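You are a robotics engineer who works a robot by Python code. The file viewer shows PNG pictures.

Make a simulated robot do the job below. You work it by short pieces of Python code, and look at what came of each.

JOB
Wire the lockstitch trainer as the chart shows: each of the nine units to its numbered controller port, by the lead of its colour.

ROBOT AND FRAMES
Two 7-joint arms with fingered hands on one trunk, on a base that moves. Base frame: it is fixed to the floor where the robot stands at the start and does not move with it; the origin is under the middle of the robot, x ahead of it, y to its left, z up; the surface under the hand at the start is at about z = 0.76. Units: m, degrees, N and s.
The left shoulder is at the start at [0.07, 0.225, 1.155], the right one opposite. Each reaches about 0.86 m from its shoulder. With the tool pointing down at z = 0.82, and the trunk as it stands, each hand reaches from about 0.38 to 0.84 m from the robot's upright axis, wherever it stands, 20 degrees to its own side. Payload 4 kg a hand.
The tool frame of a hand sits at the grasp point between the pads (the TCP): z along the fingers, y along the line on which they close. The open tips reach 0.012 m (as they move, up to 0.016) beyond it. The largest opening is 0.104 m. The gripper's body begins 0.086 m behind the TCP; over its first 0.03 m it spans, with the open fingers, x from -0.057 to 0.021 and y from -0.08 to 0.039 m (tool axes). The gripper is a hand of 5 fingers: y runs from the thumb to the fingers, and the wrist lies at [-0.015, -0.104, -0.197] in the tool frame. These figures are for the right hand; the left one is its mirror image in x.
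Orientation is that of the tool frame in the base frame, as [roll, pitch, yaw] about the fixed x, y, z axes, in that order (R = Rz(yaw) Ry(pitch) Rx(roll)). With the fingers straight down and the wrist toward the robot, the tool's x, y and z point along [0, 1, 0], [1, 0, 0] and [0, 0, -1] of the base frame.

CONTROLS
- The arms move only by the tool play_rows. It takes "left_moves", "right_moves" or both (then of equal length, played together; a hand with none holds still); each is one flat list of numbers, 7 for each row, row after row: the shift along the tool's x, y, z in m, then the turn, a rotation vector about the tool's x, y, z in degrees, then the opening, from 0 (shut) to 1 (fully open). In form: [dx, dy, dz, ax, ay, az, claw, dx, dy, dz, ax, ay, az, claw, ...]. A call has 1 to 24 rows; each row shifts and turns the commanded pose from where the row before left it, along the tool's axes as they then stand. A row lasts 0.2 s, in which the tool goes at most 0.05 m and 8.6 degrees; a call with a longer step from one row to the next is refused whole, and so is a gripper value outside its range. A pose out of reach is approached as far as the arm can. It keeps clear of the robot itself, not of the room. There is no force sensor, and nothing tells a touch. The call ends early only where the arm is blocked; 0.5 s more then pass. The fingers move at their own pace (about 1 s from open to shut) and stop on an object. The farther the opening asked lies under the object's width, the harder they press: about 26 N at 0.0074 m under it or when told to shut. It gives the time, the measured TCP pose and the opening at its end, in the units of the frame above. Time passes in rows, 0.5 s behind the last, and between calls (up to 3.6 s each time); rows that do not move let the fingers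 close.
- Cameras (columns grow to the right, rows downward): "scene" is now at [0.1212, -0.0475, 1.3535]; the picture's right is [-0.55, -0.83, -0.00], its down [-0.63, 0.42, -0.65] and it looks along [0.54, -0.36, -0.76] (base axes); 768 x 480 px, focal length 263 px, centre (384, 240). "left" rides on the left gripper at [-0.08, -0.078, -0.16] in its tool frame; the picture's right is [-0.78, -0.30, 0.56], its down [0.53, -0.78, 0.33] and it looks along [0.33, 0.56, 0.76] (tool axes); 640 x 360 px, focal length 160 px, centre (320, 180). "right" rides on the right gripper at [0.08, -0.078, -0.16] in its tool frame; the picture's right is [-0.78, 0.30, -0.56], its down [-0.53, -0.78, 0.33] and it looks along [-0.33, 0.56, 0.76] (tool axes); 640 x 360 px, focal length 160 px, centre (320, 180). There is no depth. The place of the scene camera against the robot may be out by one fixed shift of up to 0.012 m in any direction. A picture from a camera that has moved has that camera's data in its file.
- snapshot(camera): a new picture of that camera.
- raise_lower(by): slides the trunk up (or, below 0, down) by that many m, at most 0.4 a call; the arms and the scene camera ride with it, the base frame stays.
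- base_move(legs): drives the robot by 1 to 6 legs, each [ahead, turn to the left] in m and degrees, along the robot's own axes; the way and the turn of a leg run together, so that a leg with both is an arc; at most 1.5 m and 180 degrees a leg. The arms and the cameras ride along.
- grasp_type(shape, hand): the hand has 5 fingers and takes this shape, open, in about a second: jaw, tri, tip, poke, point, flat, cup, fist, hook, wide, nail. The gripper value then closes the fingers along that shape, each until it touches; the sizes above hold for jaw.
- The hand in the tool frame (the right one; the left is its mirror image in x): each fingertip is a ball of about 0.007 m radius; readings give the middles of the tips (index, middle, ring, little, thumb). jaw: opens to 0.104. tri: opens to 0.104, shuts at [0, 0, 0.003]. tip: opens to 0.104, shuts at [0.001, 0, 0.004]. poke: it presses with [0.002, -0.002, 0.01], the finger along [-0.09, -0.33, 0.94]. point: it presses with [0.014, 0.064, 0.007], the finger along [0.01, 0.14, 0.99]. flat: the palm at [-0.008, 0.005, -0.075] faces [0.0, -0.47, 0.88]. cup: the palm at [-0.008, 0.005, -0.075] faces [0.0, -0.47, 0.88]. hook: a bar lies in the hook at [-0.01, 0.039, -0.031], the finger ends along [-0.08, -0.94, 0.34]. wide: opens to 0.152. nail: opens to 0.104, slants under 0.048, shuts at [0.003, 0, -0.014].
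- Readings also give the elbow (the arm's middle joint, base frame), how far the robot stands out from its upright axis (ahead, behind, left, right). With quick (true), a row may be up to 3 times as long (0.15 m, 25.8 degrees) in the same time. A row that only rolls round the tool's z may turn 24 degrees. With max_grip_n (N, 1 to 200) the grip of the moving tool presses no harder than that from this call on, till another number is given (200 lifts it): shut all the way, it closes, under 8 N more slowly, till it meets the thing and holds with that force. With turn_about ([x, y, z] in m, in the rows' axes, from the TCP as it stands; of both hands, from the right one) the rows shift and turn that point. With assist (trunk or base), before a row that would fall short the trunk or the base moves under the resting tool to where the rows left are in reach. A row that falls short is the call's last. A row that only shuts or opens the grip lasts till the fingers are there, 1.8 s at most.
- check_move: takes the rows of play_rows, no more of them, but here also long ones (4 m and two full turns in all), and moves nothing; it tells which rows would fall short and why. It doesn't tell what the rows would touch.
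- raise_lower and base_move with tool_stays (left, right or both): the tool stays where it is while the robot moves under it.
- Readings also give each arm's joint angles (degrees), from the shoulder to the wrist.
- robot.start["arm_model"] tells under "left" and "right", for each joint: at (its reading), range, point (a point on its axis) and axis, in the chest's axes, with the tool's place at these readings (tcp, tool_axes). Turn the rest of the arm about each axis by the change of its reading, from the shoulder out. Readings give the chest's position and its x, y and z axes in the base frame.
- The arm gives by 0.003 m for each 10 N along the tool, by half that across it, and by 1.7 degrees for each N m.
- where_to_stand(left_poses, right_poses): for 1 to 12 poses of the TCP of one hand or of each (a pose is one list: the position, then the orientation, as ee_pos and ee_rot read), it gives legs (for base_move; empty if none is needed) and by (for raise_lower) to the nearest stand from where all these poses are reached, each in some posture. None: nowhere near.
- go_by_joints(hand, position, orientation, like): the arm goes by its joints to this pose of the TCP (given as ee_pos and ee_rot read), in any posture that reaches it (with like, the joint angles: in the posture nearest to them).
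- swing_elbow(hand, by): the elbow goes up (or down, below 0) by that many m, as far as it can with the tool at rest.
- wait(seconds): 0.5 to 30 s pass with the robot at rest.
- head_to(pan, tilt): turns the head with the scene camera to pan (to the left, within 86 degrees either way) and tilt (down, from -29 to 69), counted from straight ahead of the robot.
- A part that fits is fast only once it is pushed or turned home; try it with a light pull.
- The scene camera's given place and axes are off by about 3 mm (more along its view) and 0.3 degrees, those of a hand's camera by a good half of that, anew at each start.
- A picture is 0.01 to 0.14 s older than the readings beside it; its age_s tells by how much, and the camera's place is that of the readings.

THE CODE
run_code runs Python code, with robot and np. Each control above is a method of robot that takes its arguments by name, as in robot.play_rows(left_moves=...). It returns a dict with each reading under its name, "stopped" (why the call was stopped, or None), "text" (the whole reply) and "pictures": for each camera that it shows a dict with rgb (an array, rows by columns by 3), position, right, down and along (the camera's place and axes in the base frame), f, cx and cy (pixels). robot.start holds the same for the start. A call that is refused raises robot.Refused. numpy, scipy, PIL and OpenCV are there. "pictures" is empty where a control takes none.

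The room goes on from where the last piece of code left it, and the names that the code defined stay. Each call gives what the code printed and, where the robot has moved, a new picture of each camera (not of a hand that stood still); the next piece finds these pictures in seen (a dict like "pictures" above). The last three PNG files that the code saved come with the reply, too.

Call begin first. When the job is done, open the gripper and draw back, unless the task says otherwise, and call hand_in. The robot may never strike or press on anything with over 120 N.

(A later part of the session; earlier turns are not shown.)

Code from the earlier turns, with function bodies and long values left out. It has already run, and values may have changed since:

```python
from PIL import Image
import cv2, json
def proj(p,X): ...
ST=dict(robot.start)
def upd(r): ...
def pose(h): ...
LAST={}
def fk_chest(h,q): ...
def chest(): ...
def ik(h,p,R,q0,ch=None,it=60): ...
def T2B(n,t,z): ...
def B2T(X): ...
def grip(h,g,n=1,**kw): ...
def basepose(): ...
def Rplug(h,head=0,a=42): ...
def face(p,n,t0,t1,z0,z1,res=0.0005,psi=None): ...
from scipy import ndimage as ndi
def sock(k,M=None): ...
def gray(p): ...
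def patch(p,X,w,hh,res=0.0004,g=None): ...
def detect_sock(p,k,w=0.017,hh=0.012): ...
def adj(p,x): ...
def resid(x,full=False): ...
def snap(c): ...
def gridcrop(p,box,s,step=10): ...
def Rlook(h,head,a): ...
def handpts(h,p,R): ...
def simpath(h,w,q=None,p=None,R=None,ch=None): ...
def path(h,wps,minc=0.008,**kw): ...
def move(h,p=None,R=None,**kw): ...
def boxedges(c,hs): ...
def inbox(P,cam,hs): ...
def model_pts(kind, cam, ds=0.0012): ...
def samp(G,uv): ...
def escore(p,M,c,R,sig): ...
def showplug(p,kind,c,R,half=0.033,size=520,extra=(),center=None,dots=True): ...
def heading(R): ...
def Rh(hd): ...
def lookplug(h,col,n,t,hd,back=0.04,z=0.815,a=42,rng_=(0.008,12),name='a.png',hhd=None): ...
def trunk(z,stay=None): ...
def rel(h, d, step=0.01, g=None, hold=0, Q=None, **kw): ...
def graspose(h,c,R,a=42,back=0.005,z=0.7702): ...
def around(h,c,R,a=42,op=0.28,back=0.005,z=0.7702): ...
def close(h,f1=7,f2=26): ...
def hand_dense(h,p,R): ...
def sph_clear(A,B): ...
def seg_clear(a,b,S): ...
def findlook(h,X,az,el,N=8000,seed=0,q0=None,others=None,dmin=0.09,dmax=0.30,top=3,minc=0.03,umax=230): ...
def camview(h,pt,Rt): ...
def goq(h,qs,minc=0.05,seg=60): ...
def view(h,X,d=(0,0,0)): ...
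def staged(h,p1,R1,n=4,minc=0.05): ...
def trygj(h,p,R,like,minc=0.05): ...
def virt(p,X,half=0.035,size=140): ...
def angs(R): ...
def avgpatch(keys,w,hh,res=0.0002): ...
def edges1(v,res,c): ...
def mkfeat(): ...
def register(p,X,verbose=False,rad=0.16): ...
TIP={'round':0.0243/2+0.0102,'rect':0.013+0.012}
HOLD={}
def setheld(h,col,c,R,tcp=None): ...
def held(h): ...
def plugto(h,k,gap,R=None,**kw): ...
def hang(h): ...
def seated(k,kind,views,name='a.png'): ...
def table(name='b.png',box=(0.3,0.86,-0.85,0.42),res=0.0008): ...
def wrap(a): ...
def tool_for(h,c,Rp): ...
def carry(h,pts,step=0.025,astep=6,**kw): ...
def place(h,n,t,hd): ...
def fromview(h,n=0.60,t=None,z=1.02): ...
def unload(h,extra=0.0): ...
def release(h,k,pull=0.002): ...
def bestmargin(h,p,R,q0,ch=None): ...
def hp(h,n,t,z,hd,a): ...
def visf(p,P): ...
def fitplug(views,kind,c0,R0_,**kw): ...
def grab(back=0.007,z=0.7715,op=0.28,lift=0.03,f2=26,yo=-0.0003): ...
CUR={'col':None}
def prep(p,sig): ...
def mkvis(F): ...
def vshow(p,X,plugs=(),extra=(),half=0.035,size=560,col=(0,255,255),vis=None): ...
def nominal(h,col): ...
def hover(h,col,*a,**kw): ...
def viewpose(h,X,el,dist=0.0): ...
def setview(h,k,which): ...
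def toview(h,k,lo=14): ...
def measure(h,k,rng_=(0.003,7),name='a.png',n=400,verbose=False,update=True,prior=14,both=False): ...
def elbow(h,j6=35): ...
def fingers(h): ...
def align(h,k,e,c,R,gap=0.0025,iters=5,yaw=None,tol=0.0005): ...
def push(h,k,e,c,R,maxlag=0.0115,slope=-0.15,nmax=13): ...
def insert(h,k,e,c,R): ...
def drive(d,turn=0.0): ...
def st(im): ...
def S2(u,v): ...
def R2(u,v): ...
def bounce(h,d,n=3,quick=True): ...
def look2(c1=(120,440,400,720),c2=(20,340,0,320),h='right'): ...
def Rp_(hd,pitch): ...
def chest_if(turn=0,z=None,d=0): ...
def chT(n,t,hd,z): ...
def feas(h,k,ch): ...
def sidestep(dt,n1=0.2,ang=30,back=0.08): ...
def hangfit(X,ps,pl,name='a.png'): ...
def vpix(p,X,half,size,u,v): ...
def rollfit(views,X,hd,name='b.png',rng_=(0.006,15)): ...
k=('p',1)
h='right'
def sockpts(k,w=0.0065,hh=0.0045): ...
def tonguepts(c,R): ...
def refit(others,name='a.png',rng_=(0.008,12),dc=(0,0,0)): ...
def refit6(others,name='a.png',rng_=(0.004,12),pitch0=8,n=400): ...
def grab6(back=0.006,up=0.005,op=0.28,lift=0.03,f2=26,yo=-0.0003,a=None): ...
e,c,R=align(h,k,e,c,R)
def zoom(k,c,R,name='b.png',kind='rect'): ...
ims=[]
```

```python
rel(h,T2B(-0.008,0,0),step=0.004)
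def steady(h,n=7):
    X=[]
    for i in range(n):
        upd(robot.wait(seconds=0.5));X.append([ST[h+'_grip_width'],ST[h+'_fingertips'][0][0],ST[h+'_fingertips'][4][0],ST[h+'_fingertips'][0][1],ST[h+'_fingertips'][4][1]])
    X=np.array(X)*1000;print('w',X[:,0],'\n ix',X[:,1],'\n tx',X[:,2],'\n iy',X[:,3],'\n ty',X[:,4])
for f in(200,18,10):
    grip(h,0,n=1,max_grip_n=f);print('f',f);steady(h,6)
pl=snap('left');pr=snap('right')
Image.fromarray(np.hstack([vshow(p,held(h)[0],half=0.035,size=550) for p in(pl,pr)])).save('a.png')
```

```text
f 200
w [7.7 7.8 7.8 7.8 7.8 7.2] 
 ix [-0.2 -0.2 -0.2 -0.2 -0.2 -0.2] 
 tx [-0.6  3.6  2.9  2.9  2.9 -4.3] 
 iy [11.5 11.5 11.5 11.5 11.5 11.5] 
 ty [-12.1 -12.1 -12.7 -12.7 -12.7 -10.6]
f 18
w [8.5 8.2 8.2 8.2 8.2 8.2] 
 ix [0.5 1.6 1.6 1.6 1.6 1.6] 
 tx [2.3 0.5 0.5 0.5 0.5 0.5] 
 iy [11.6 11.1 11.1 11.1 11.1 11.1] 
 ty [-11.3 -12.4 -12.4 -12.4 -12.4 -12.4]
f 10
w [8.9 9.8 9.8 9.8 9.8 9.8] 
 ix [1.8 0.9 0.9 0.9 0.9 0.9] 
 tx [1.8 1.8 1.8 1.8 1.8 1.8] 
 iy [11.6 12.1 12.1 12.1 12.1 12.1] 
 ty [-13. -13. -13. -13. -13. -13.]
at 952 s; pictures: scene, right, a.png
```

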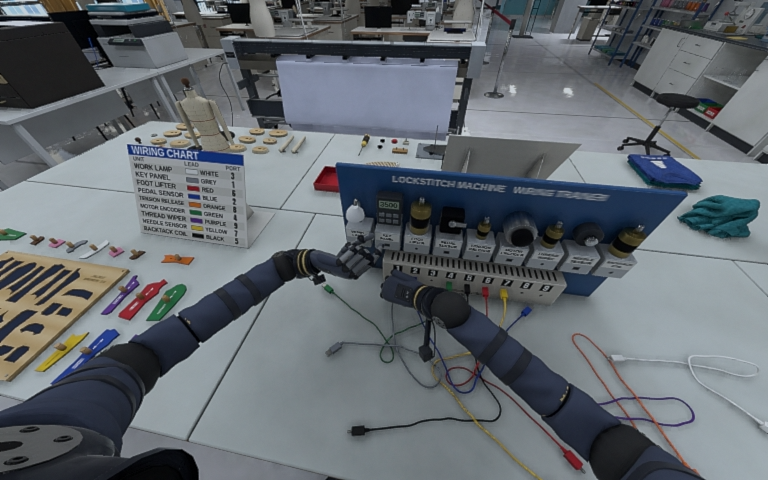

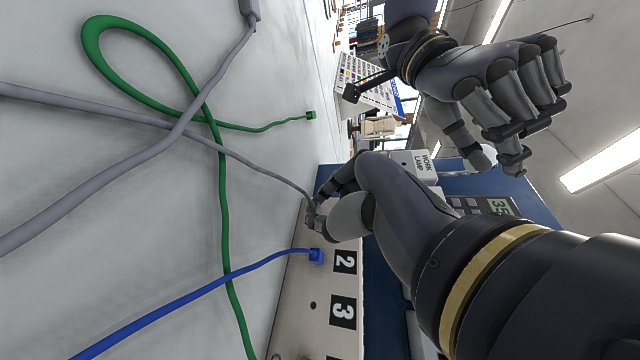

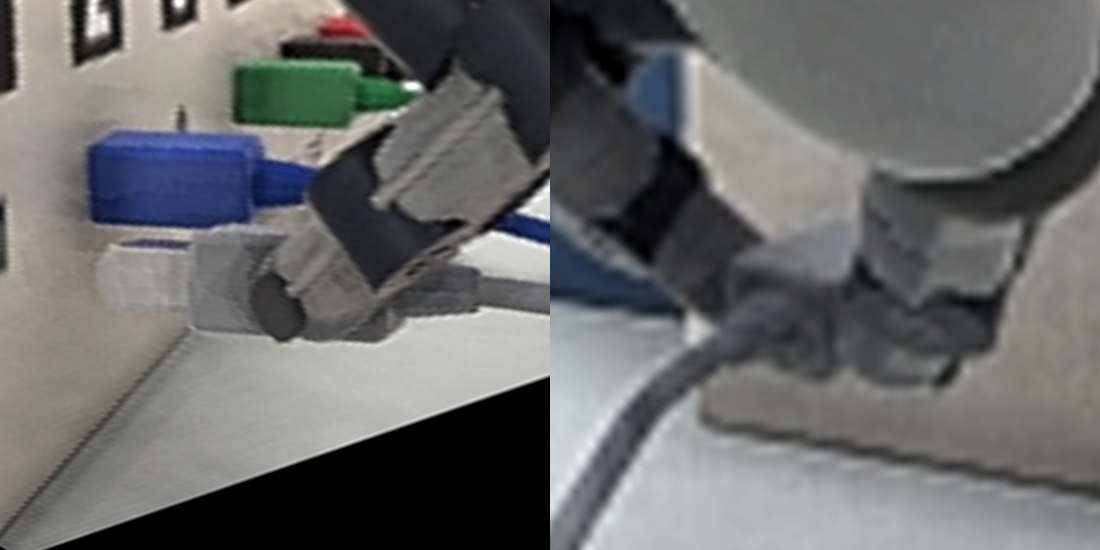

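```python
_virt0=virt if '_virt0' not in globals() else _virt0
_prep0=prep if '_prep0' not in globals() else _prep0
RECTS={('p',1),('p',2),('p',4),('p',7),('u',2),('u',4),('u',6),('u',8)}
def virt(p,X,half=0.035,size=140):
    v=_virt0(p,X,half,size);k_=CUR.get('sock')
    if k_ is not None and size<=140:
        if k_ in RECTS: P=np.array([sock(k_)+T2B(0,a*0.0067,b*0.0047) for a,b in((-1,-1),(1,-1),(1,1),(-1,1))])
        else: P=np.array([sock(k_)+T2B(0,0.0035*np.cos(x),0.0035*np.sin(x)) for x in np.linspace(0,6.28,13)[:-1]])
        m=np.zeros((size,size),np.uint8);uv=proj(v,P)-0.5
        cv2.fillPoly(m,[np.round(uv*16).astype(np.int32)],1,shift=4)
        D=ndi.distance_transform_edt(1-m)*(2*half/size);v['mask']=np.clip((D-0.0008)/0.0014,0,1)*0.9+0.1
    return v
def prep(p,sig):
    if 'mask' not in p: return _prep0(p,sig)
    key='M%.1f%s'%(sig,CUR['col'])
    if key not in p:
        gx,gy=_prep0(p,sig);p[key]=(gx*p['mask'][...,None].astype(np.float32),gy*p['mask'][...,None].astype(np.float32))
    return p[key]
_measure0=measure if '_measure0' not in globals() else _measure0
def measure(h,k,*a,**kw):
    CUR['sock']=k
    try: r=_measure0(h,k,*a,**kw)
    finally: CUR['sock']=None
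    return r
grip(h,0,n=1,max_grip_n=18)
HOLD[h]=('grey',np.array([-0.002,0.0,0.008]),Rplug(h,0).T@Rh(0))
plugto(h,k,0.009,step=0.008,minc=0.002)
e,c,R=measure(h,k,name='a.png',both=True,rng_=(0.003,10));print(ST['right_grip_width'],ST['right_fingertips'][0],ST['right_fingertips'][4])
e,c,R=measure(h,k,name='a.png',both=True);print(ST['right_grip_width'],ST['right_fingertips'][0],ST['right_fingertips'][4])
```

```text
grey ('p', 1) tip [-8.6  0.3  0.2] ypr [ 0.4 -0.  -1.1] hand [-0.  -0.1 -0.1] tool [-3.7 -0.3  7. ] j6 45.8
0.0085 [0.0009, 0.0121, 0.0033] [0.0003, -0.0124, 0.0027]
grey ('p', 1) tip [-8.4 -0.1 -0. ] ypr [-1.   0.1 -0.9] hand [-0.  -0.1 -0.1] tool [-3.6 -0.2  7.1] j6 45.8
0.0085 [0.0009, 0.0121, 0.0033] [0.0003, -0.0124, 0.0027]
at 957 s; pictures: scene, right, a.png
```

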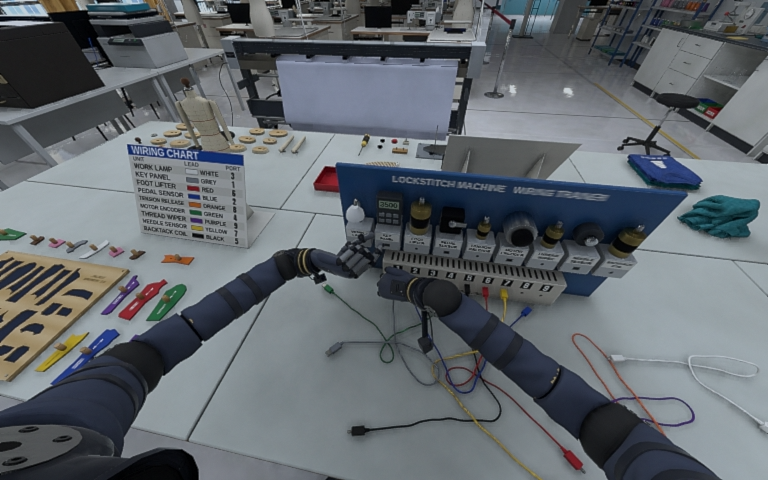

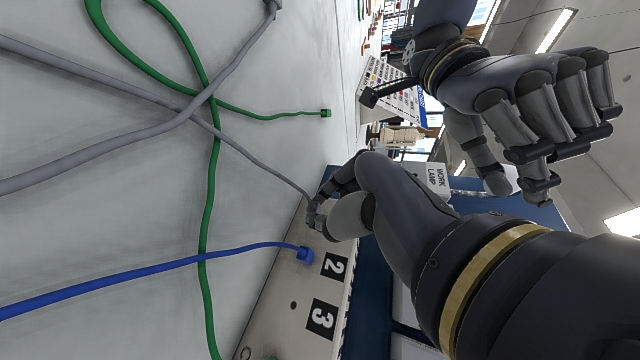

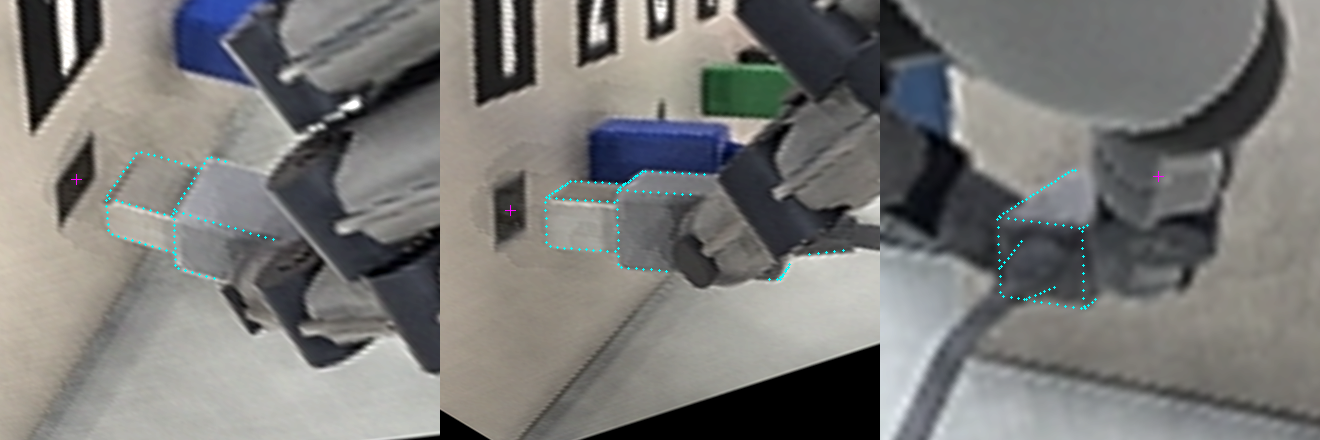

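```python
e,c,R=align(h,k,e,c,R,gap=0.003,iters=3)
zoom(k,c,R,'c.png')
if max(abs(e[1]),abs(e[2]))<0.001:
    e,c,R,ok=push(h,k,e,c,R);print(ok,ST['right_grip_width'],ST['right_fingertips'][0],ST['right_fingertips'][4])
```

```text
grey ('p', 1) tip [-3.6 -0.3  0.6] ypr [ 0.5 -0.4 -0.7] hand [ 1.1 -0.   0.4] tool [-1.6 -0.5  7.4] j6 44.5
grey ('p', 1) tip [-3.6 -1.3 -0.2] ypr [-1.7  0.4  0.7] hand [ 1.1 -0.   0.4] tool [-1.2 -0.1  7.9] j6 44.5
grey ('p', 1) tip [-2.9  0.6  0.1] ypr [0.9 0.1 1.4] hand [ 2.6 -0.5  0.4] tool [-1.3 -0.8  7.9] j6 43.3
  cmd 2.5 depth 1.6 rear [0.2 0.3] [0.5 0.4 0.2]
  cmd 5.5 depth 3.7 rear [-0.2  0.2] [0.1 0.3 0.2]
  cmd 8.5 depth 6.2 rear [ 0.5 -0.7] [-0.3 -0.9 -0. ]
  cmd 11.5 depth 7.1 rear [ 0.5 -0.3] [-0.4 -0.5  0.5]
  cmd 14.5 depth 8.4 rear [ 1.3 -0.6] [-1.2 -0.7  0.8]
  cmd 17.5 depth 8.8 rear [ 1.2 -0.9] [-1.  -1.2  0.7]
  cmd 20.5 depth 13.0 rear [ 0.6 -0.4] [ 0.  -1.1  0.3]
  cmd 23.5 depth 13.4 rear [ 0.5 -0.3] [ 0.2 -0.6  0.8]
True 0.0093 [0.0005, 0.0122, 0.0045] [0.0006, -0.012, 0.002]
at 971 s; pictures: scene, right, a.png, c.png, b.png
```

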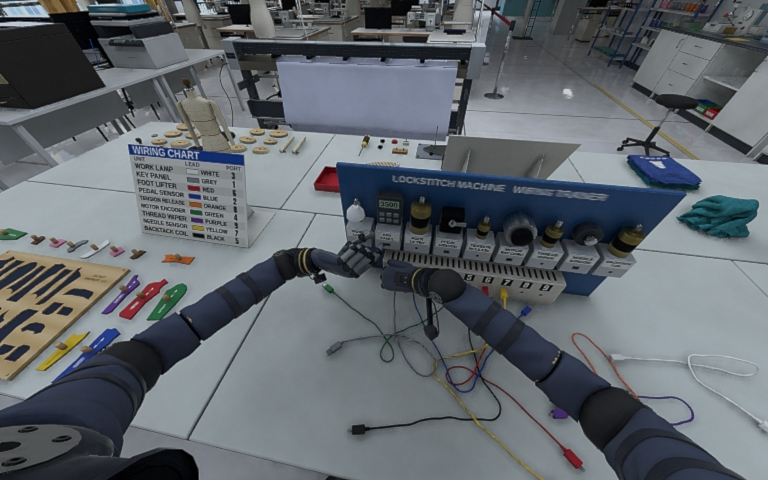

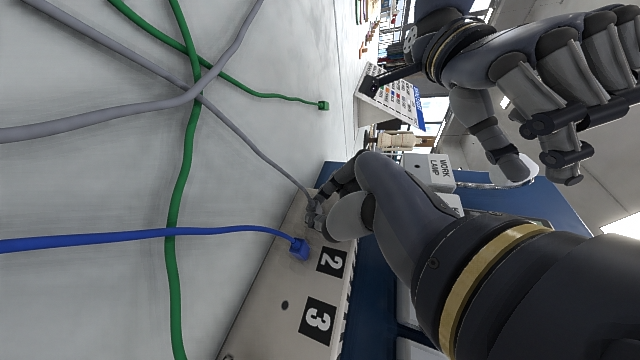

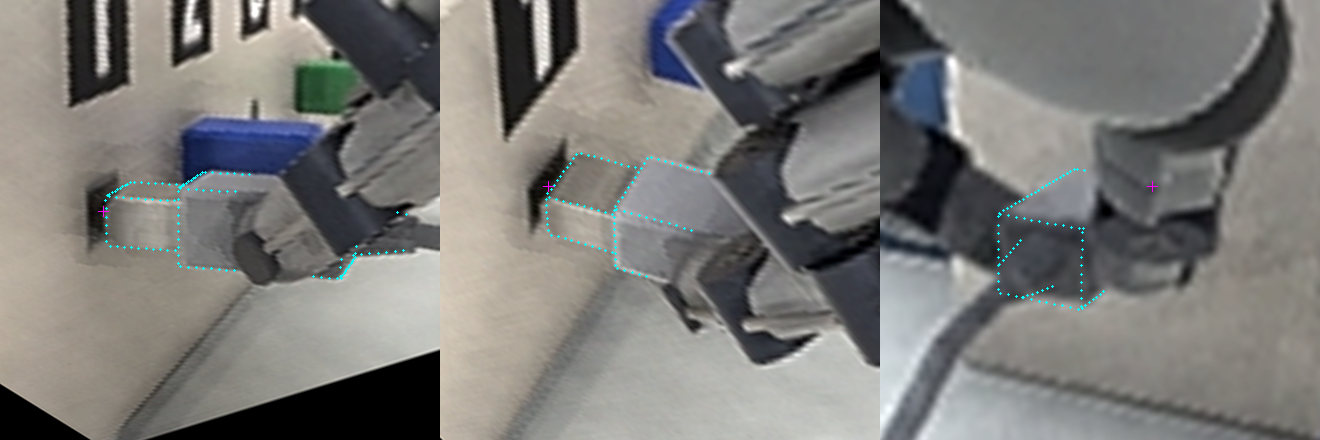

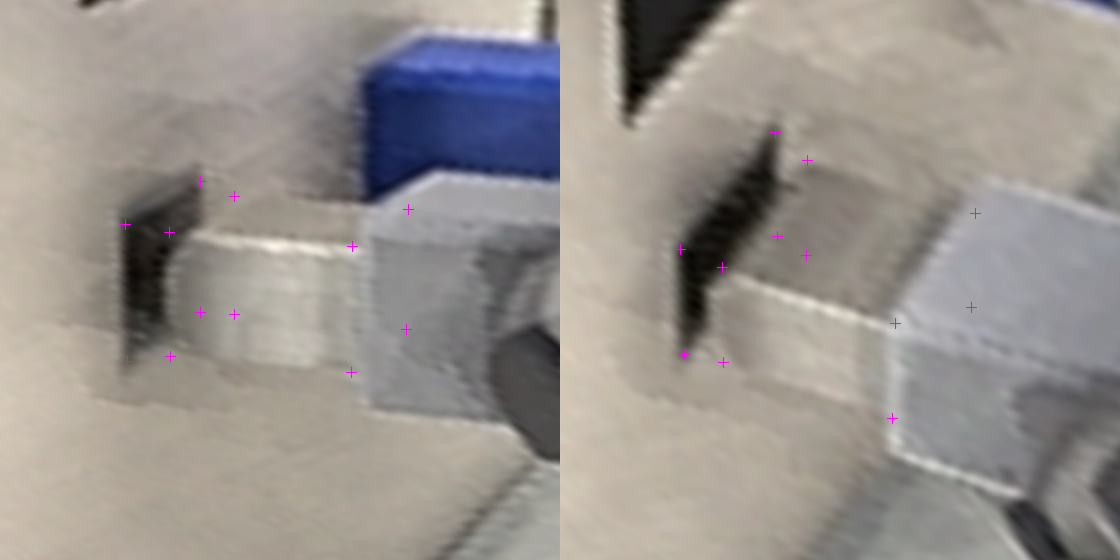

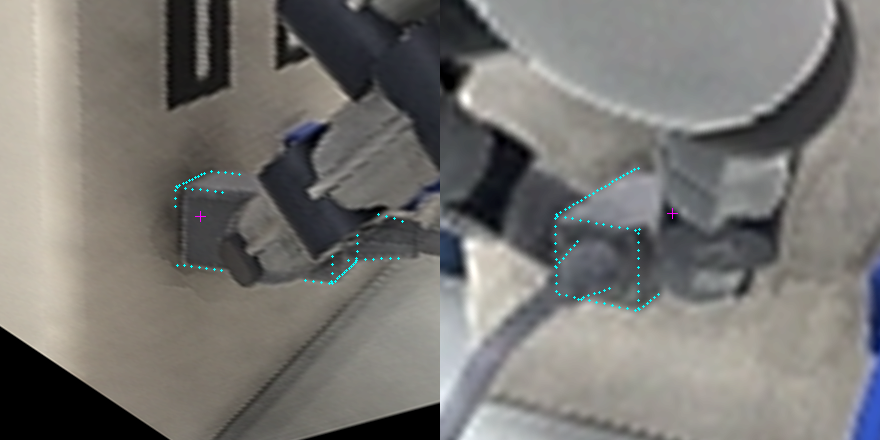

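```python
release(h,k)
move('right',T2B(0.62,-0.1,0.98),Rplug('right',20,45))
fromview('left',n=0.62,t=0.30,z=1.05)
move('right',T2B(0.62,-0.45,1.05),Rplug('right',20,45))
upd(robot.head_to(pan=-15,tilt=48))
ps=table('b.png');print(ST['left_joint angles'],ST['right_joint angles'])
```

```text
grey ('p', 1) tip [13.2 -0.8  0.2] ypr [-1.9 -0.2 -0. ] hand [ 2.6 -0.7  0.5] tool [-2.5  1.2  6.6] j6 42.2
('p', 1) seated: gap mm -0.6 [-0.6 -0.1] [-0.8  0.5 -3.2]
[2.3, 121.0, -28.7, 117.7, 8.6, 47.1, 5.6] [37.3, 105.6, -48.3, 101.0, -22.2, 65.0, 33.5]
at 986 s; pictures: scene, right, left, c.png, b.png
```

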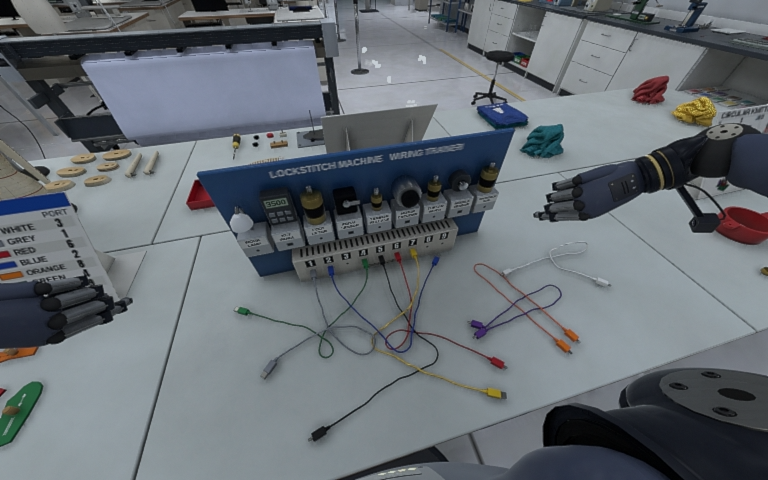

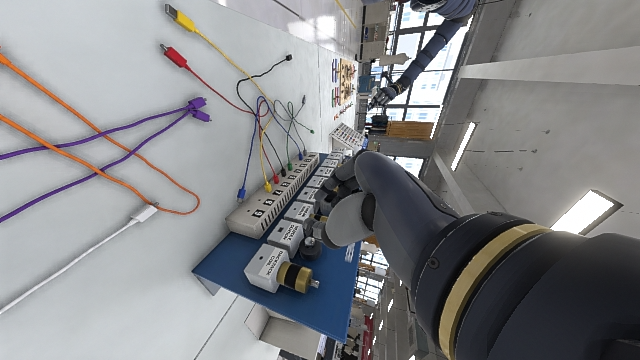

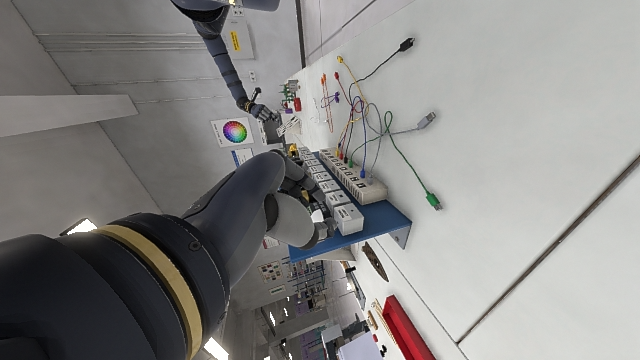

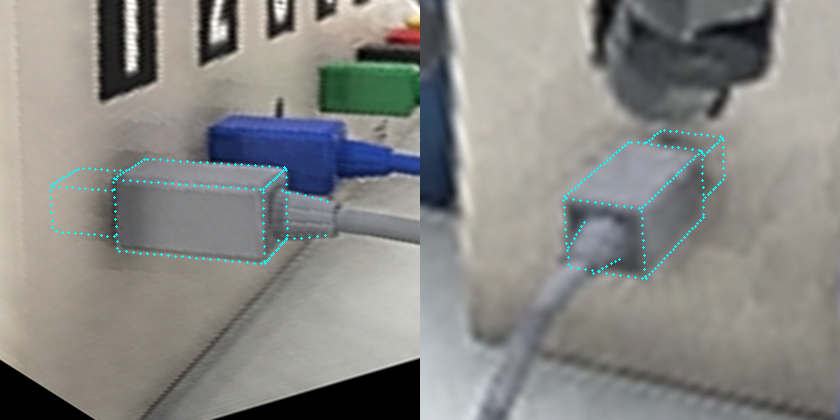

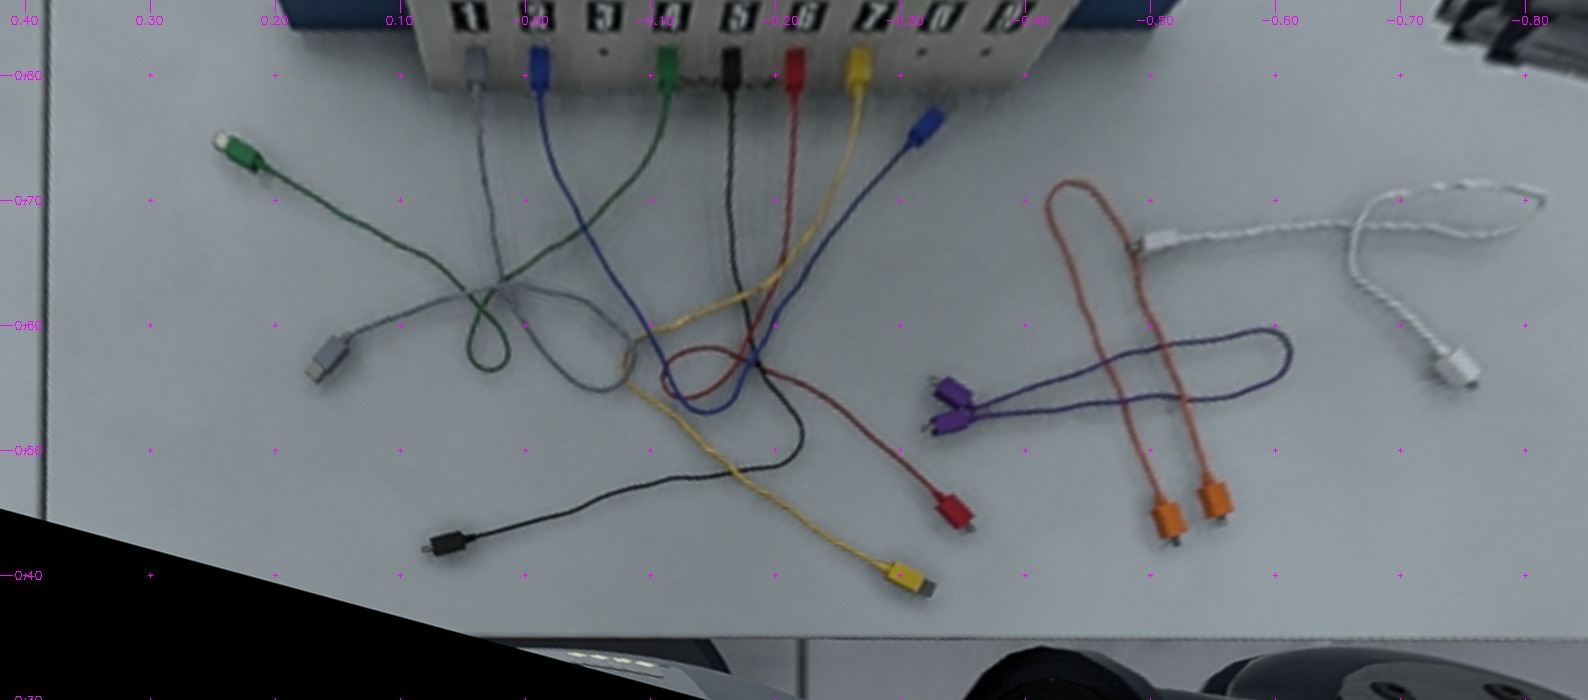

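```python
trunk(1.32)
sidestep(-0.25,n1=0.13,ang=35)
upd(robot.head_to(pan=-10,tilt=48))
print(ST['left_joint angles'],ST['right_joint angles'],B2T(pose('left')[0]),B2T(pose('right')[0]))
# feasibility of the orange pick
for hd in(190,):
  for a in(20,30,42):
    for z in(1.32,1.36):
        ch=chT(0.13,basepose()[0][1],0,z)
        w=[hp('right',0.5,-0.5,0.92,60,25),hp('right',0.48,-0.52,0.9,110,8),hp('right',0.47,-0.55,0.88,150,12),hp('right',0.45,-0.553,0.85,hd,a),hp('right',0.465,-0.553,0.772,hd,a)]
        q,e_,m,res=simpath('right',w,ch=ch);print(hd,a,z,np.round(q),round(e_,3),round(m),round(min(res.values()),3))
```

```text
0.12045444937474288 -0.2665285831310171 1.3557716611803592
(array([ 0.1333, -0.2656]), np.float64(1.3195900524401374))
[2.4, 120.6, -28.6, 117.7, 7.9, 47.0, 6.2] [37.5, 105.4, -48.5, 100.9, -22.4, 65.0, 33.5] [0.5449 0.0641 1.1733] [ 0.5644 -0.6834  1.1755]
190 20 1.32 [  47.   38. -101.   93. -135.  100.  -36.] 0.0 3 0.036
190 20 1.36 [  47.   34. -105.   85. -134.   94.  -36.] 0.0 9 0.036
190 30 1.32 [  49.   34. -101.   85. -127.  103.  -45.] 0.0 2 0.033
190 30 1.36 [  47.   30. -104.   76. -127.   97.  -46.] 0.0 8 0.033
190 42 1.32 [  53.   27. -107.   73. -116.  104.  -54.] 0.0 2 0.028
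190 42 1.36 [  47.   23. -104.   62. -120.  101.  -58.] 0.0 4 0.028
at 1000 s; pictures: scene, right, left
```

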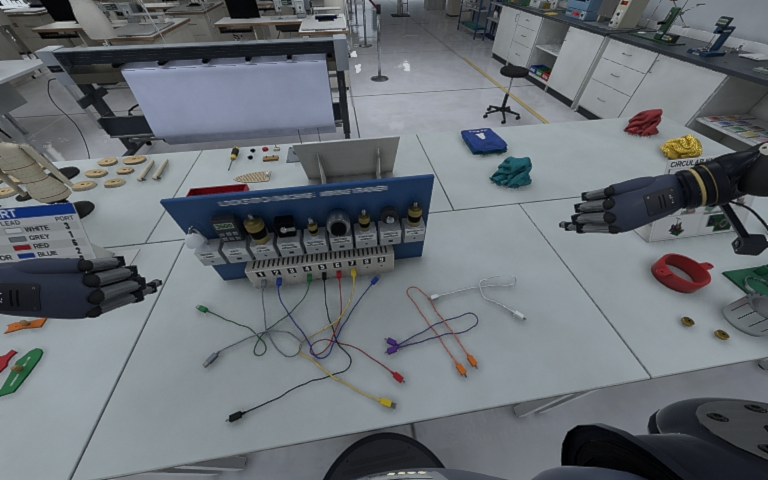

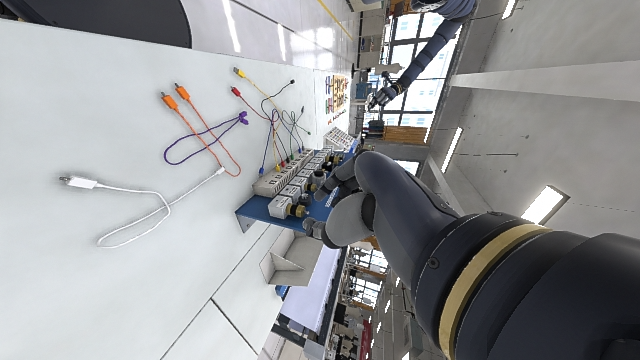

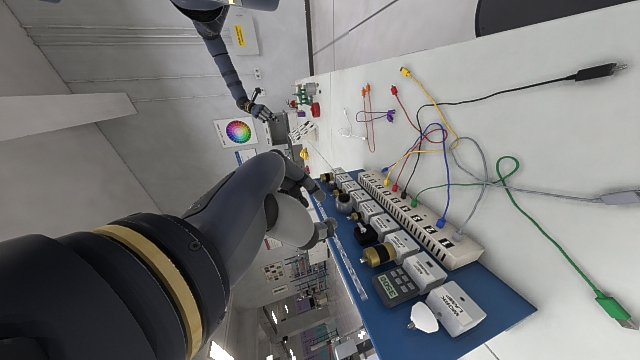

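```python
_grab0=grab if '_grab0' not in globals() else _grab0
def grab(**kw):
    kw.setdefault('f2',18);return _grab0(**kw)
drive(0.06)
trunk(1.26)
w=[hp('right',0.62,-0.58,0.98,60,42),hp('right',0.66,-0.47,0.875,97,42),hp('right',0.66,-0.47,0.815,97,42),hp('right',0.663,-0.51,0.772,97,42)]
q,e_,m,res=simpath('right',w);print(np.round(q),round(e_,3),round(m),{k_:round(float(v),3) for k_,v in res.items()})
```

```text
(array([ 0.1951, -0.2633]), np.float64(1.3376805398552456))
[ 51.  26. -65.  30. -82. 107. -22.] 0.0 5 {'table': 0.028, 'trainer': 0.038, 'chart': 1.024, 'card2': 0.554, 'panel': 0.026, 'enc': 0.233}
at 1003 s; pictures: scene, right, left
```

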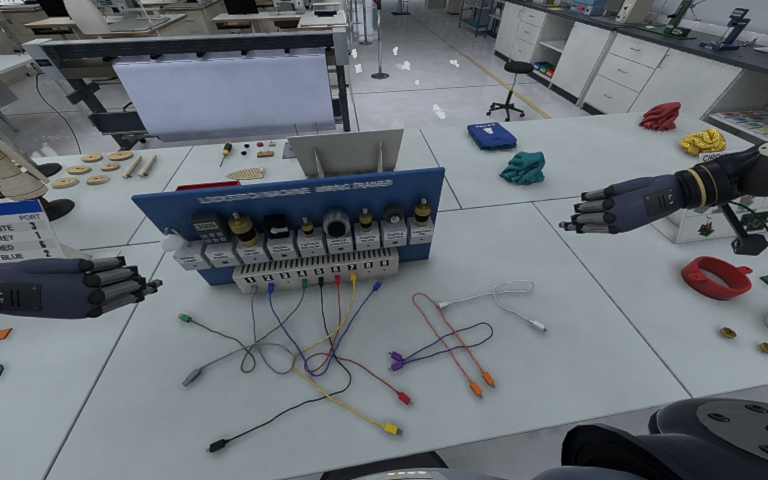

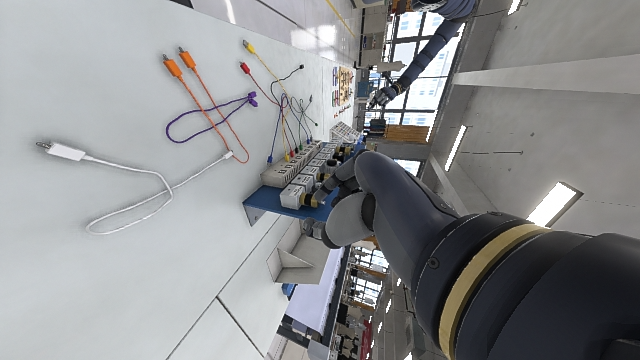

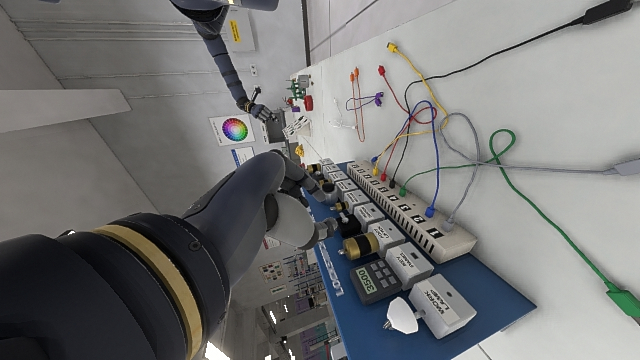

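```python
trunk(1.22)
move('right',*hp('right',0.62,-0.6,0.98,60,42))
hover('right','white',0.663,-0.505,97,fwd=0.02)
```

```text
white at [ 0.6634 -0.5     0.7664] heading 101.0 q [56.0, 38.7, -73.2, 58.3, -66.6, 105.2, -2.8]
at 1008 s; pictures: scene, right, left, a.png
```

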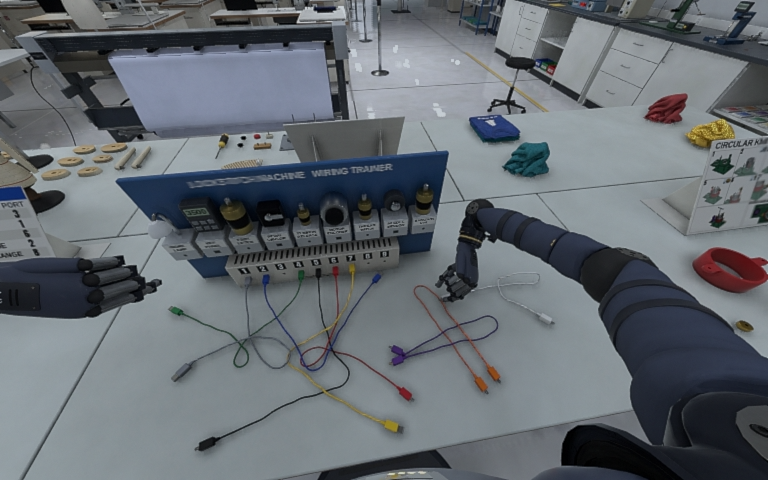

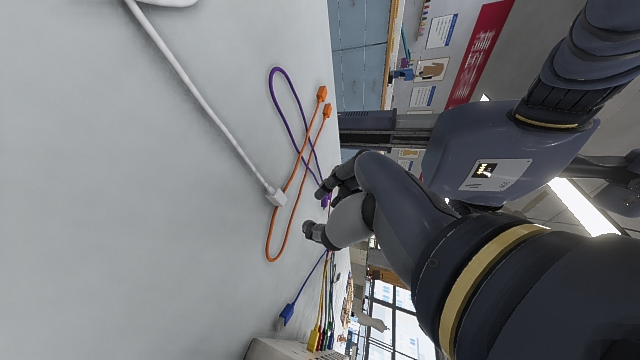

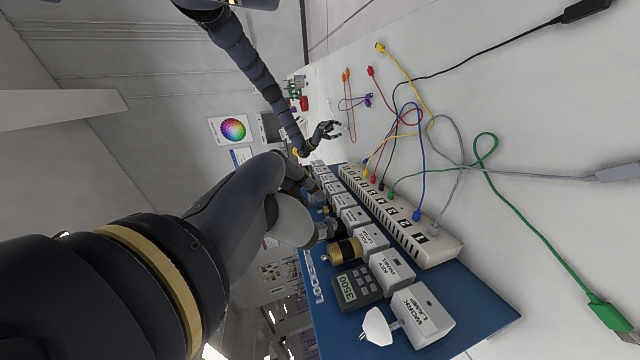

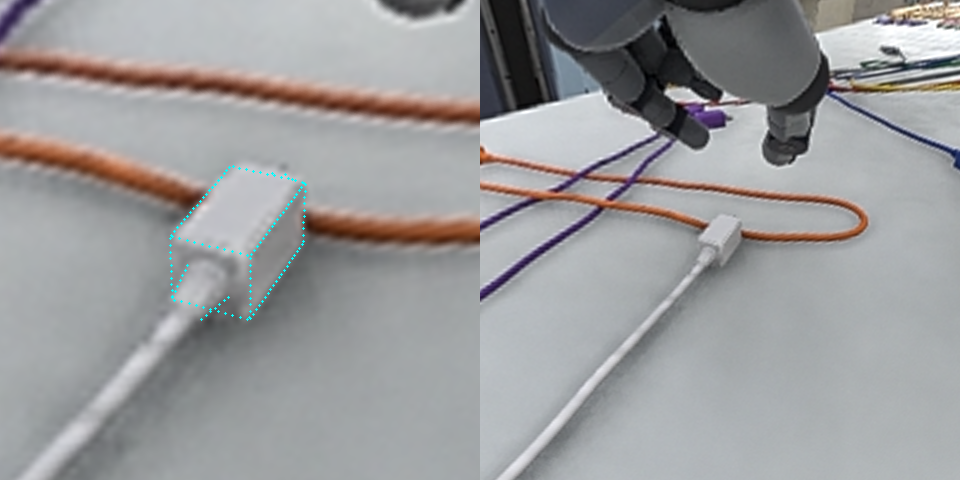

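```python
grab(back=0.0065)
```

```text
around err mm [ 1.5 -1.1  0. ]
closed 0.0065 0.0056 [0.0009, 0.0092, 0.004] [0.0003, -0.0129, 0.0024]
at 1014 s; pictures: scene, right, a.png
```

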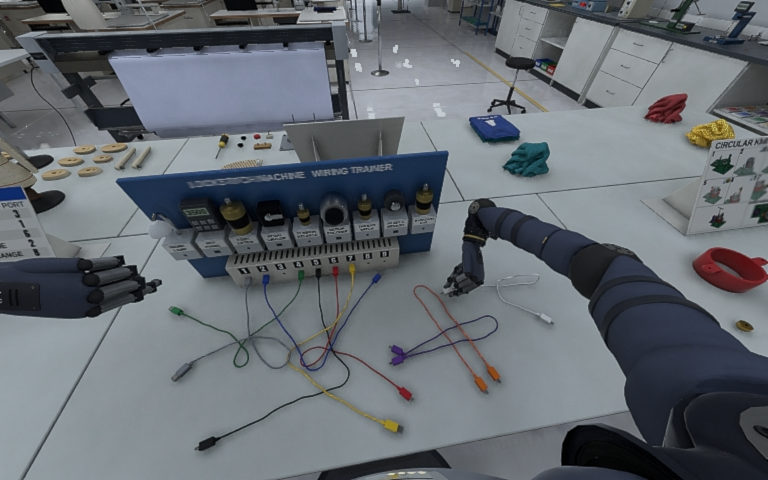

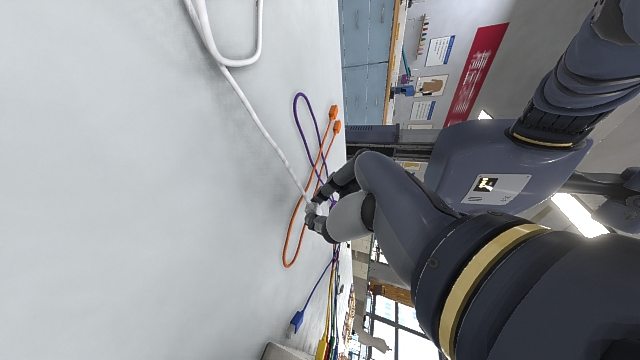

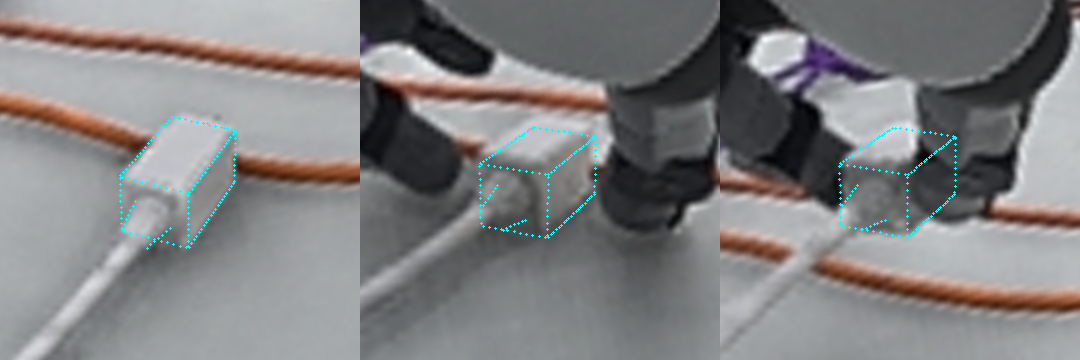

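```python
h='right'
carry(h,[(0.63,-0.56,0.86,80),(0.60,-0.64,1.0,40)],step=0.02,astep=5)
trunk(1.32,'both')
path(h,[tool_for(h,T2B(0.62,-0.68,1.2),Rp_(20,5)),tool_for(h,T2B(0.62,-0.68,1.45),Rp_(15,25))],step=0.02,astep=4)
upd(robot.wait(seconds=1.0))
ps,pr=look2((60,440,370,750),(0,360,0,360));print(ST['right_joint angles'],ST['right_grip_width'])
```

```text
[57.8, 107.7, -27.1, 96.3, -20.1, 71.6, 55.7] 0.0072
at 1027 s; pictures: scene, right, a.png
```

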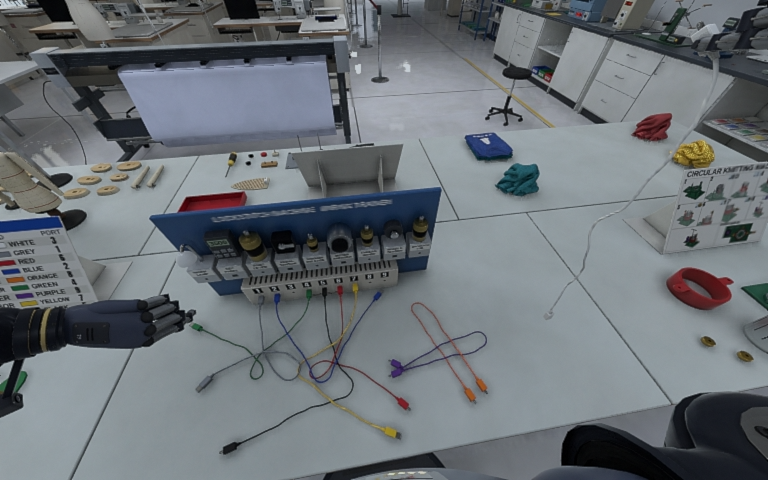

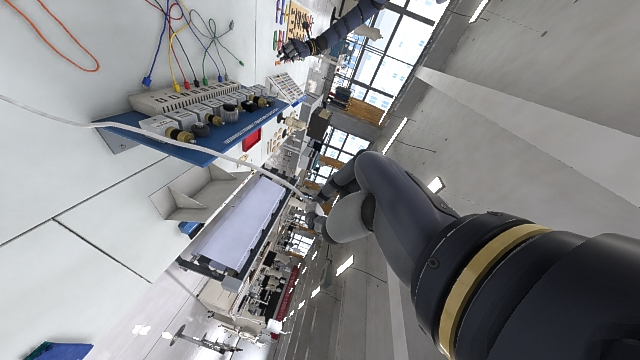

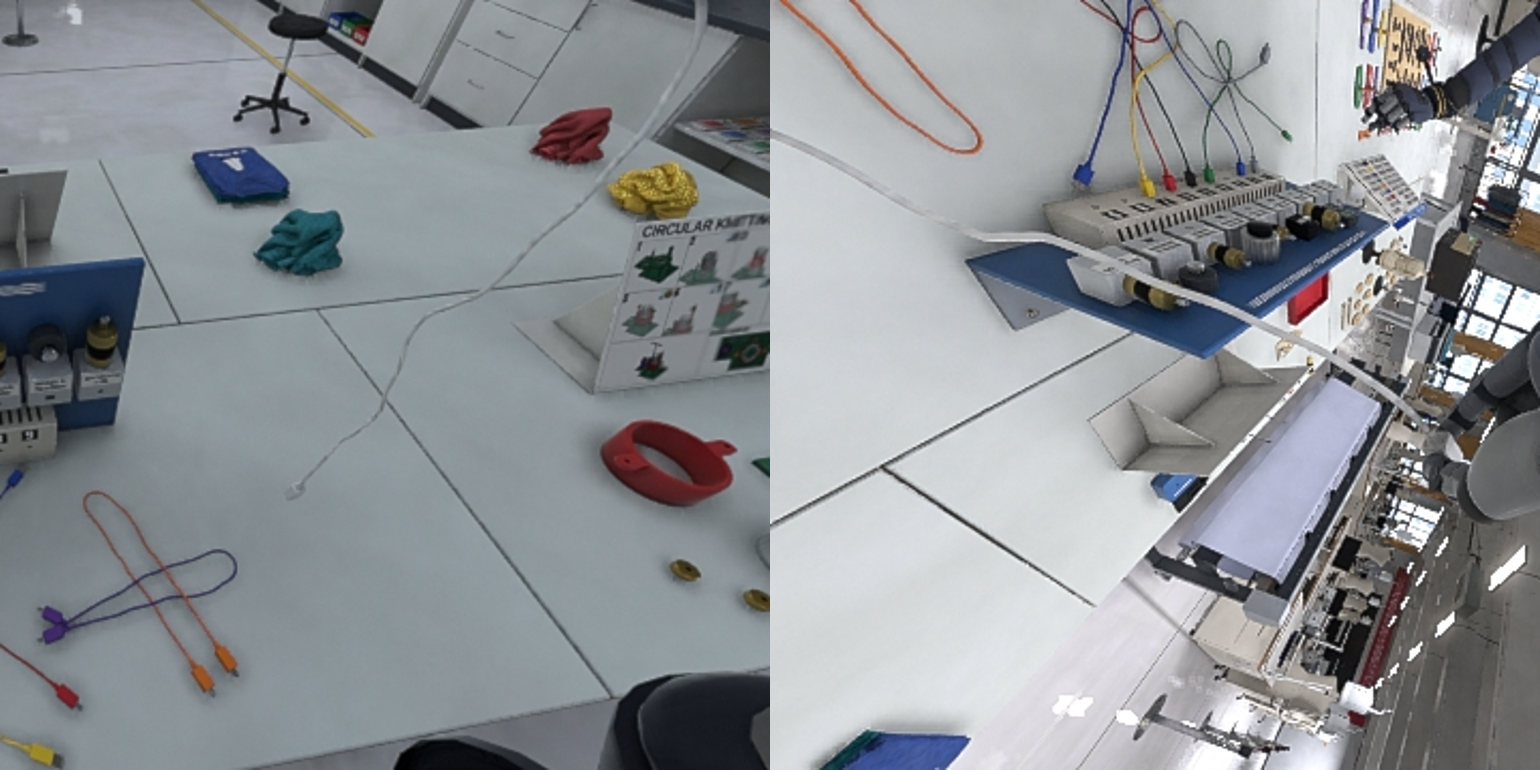

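```python
path(h,[tool_for(h,T2B(0.58,-0.45,1.46),Rp_(15,25)),tool_for(h,T2B(0.55,-0.29,1.45),Rp_(22,22))],step=0.02,astep=4)
move('left',T2B(0.54,0.14,1.17))
print(ST['left_joint angles'],ST['right_joint angles'])
sidestep(0.27,n1=0.2,ang=35)
upd(robot.head_to(pan=10,tilt=48))
print(B2T(pose('right')[0]),B2T(pose('left')[0]),ST['right_grip_width'])
```

```text
[13.0, 126.9, -51.2, 113.4, 10.6, 61.8, -6.8] [9.6, 136.2, 39.3, 135.2, -3.5, 15.3, 83.3]
0.09658092488501713 0.012985181876072404 2.4985467802501873
(array([0.2056, 0.0118]), np.float64(-0.067887475412995))
[ 0.5531 -0.0268  1.4518] [0.5605 0.409  1.1694] 0.0068
at 1053 s; pictures: scene, right, left
```

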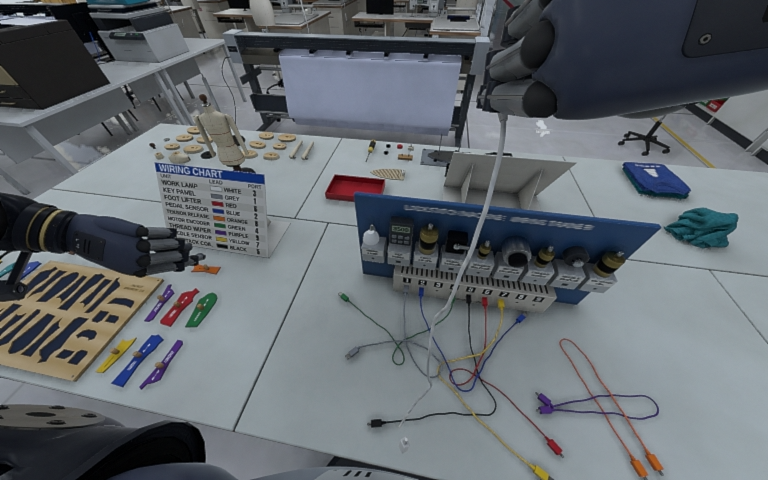

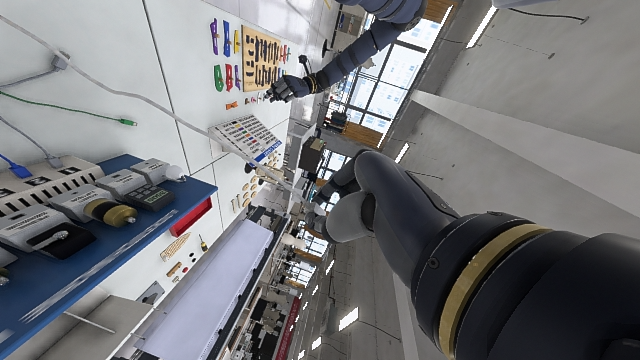

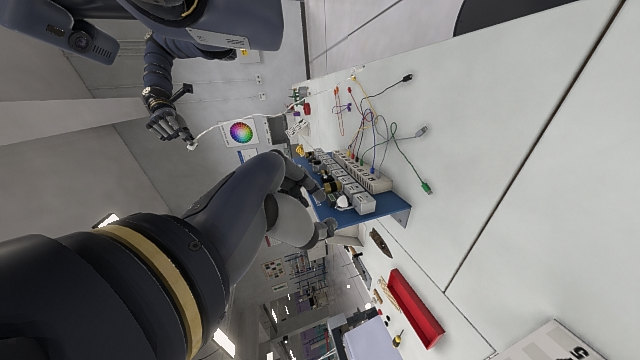

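```python
for i in range(3):
    upd(robot.swing_elbow(hand='right',by=-0.1));print(ST['right_joint angles'],B2T(ST['right_elbow']))
    if ST['right_joint angles'][1]<60: break
w=[tool_for(h,T2B(0.53,0.2,1.42),Rp_(40,15)),tool_for(h,T2B(0.47,0.30,1.39),Rp_(45,15))]
q,e_,m,res=simpath('right',w);print(np.round(q),e_,m)
```

```text
[-41.4, 122.3, 97.2, 135.3, -73.1, 41.0, 145.1] [ 0.3969 -0.4814  1.4674]
[-65.3, 127.5, 124.0, 135.3, -81.3, 55.9, 149.6] [ 0.4625 -0.4681  1.4227]
[-65.2, 127.5, 123.9, 135.3, -81.3, 55.8, 149.6] [ 0.4586 -0.4651  1.4208]
[ -48.  145.   98.  122. -105.   31.  170.] 0.29340610651246224 2.0
at 1063 s; pictures: scene
```

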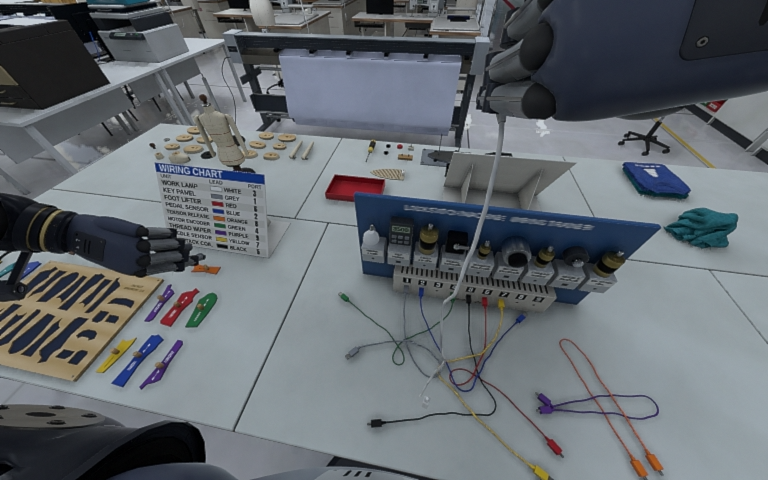

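```python
pt,Rt=pose(h);q0=np.array(ST['right_joint angles'])
for sd in([101,40,-39,134,-89,70,153],[110,55,-50,134,-80,50,150]):
    q,e_=ik(h,pt,Rt,np.array(sd,float),it=100);print(np.round(q),e_)
    cc,CC=chest()
    print([np.round(B2T(cc+CC@fk_chest(h,q0+(q-q0)*s)[0]),2).tolist() for s in np.linspace(0,1,7)])
```

```text
[100.  43. -38. 135. -87.  71. 151.] 4.7095331710440476e-05
[[0.55, -0.03, 1.45], [0.59, -0.13, 1.46], [0.6, -0.24, 1.47], [0.6, -0.28, 1.46], [0.61, -0.24, 1.45], [0.6, -0.14, 1.46], [0.55, -0.03, 1.45]]
[113.  52. -54. 135. -82.  57. 150.] 1.6224002805413748e-05
[[0.55, -0.03, 1.45], [0.59, -0.12, 1.46], [0.6, -0.22, 1.48], [0.6, -0.26, 1.47], [0.6, -0.22, 1.47], [0.59, -0.12, 1.47], [0.55, -0.03, 1.45]]
at 1063 s; pictures: none, as the robot has not moved
```

```python
upd(robot.swing_elbow(hand='right',by=0.1));print(ST['right_joint angles'],B2T(ST['right_elbow']))
upd(robot.swing_elbow(hand='right',by=0.1));print(ST['right_joint angles'],B2T(ST['right_elbow']))
q0=np.array(ST['right_joint angles']);q,e_=ik(h,pt,Rt,np.array([113,52,-54,135,-82,57,150.]),it=100)
print([np.round(B2T(cc+CC@fk_chest(h,q0+(q-q0)*s)[0]),2).tolist() for s in np.linspace(0,1,7)])
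```

```text
[-12.5, 124.9, 65.0, 135.2, -56.1, 25.6, 131.8] [ 0.3216 -0.4746  1.5187]
[17.9, 146.1, 28.0, 135.3, 40.0, 19.4, 42.1] [ 0.2017 -0.387   1.592 ]
[[0.55, -0.03, 1.45], [0.53, -0.1, 1.5], [0.51, -0.14, 1.5], [0.51, -0.16, 1.48], [0.53, -0.13, 1.46], [0.54, -0.09, 1.45], [0.55, -0.03, 1.45]]
at 1072 s; pictures: scene
```

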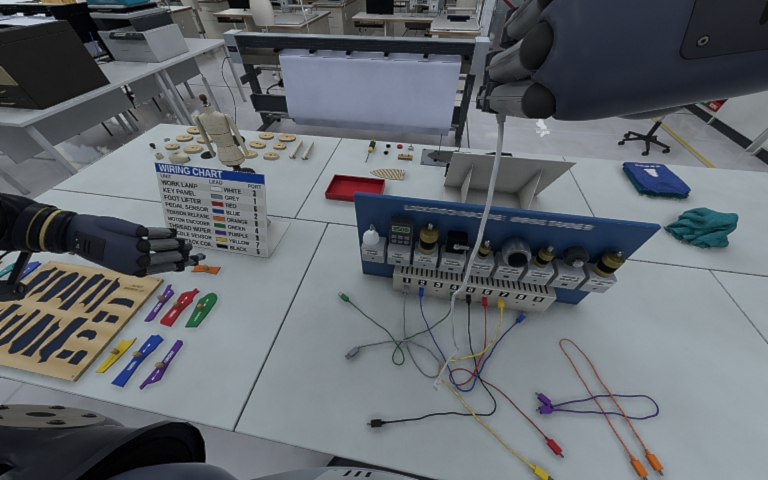

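```python
ok=trygj(h,pt,Rt,q)
upd(robot.wait(seconds=3))
w=[tool_for(h,T2B(0.53,0.2,1.42),Rp_(40,15)),tool_for(h,T2B(0.47,0.30,1.39),Rp_(45,15))]
q,e_,m,res=simpath('right',w);print(np.round(q),e_,m,ST['right_grip_width'])
```

```text
refused [113.  52. -54. 135. -81.  57. 149.] it found no way there; nothing moved
[-22. 145.  76. 123.  -9.  -6.  94.] 0.293607657672664 2.0 0.0067
at 1080 s; pictures: scene
```

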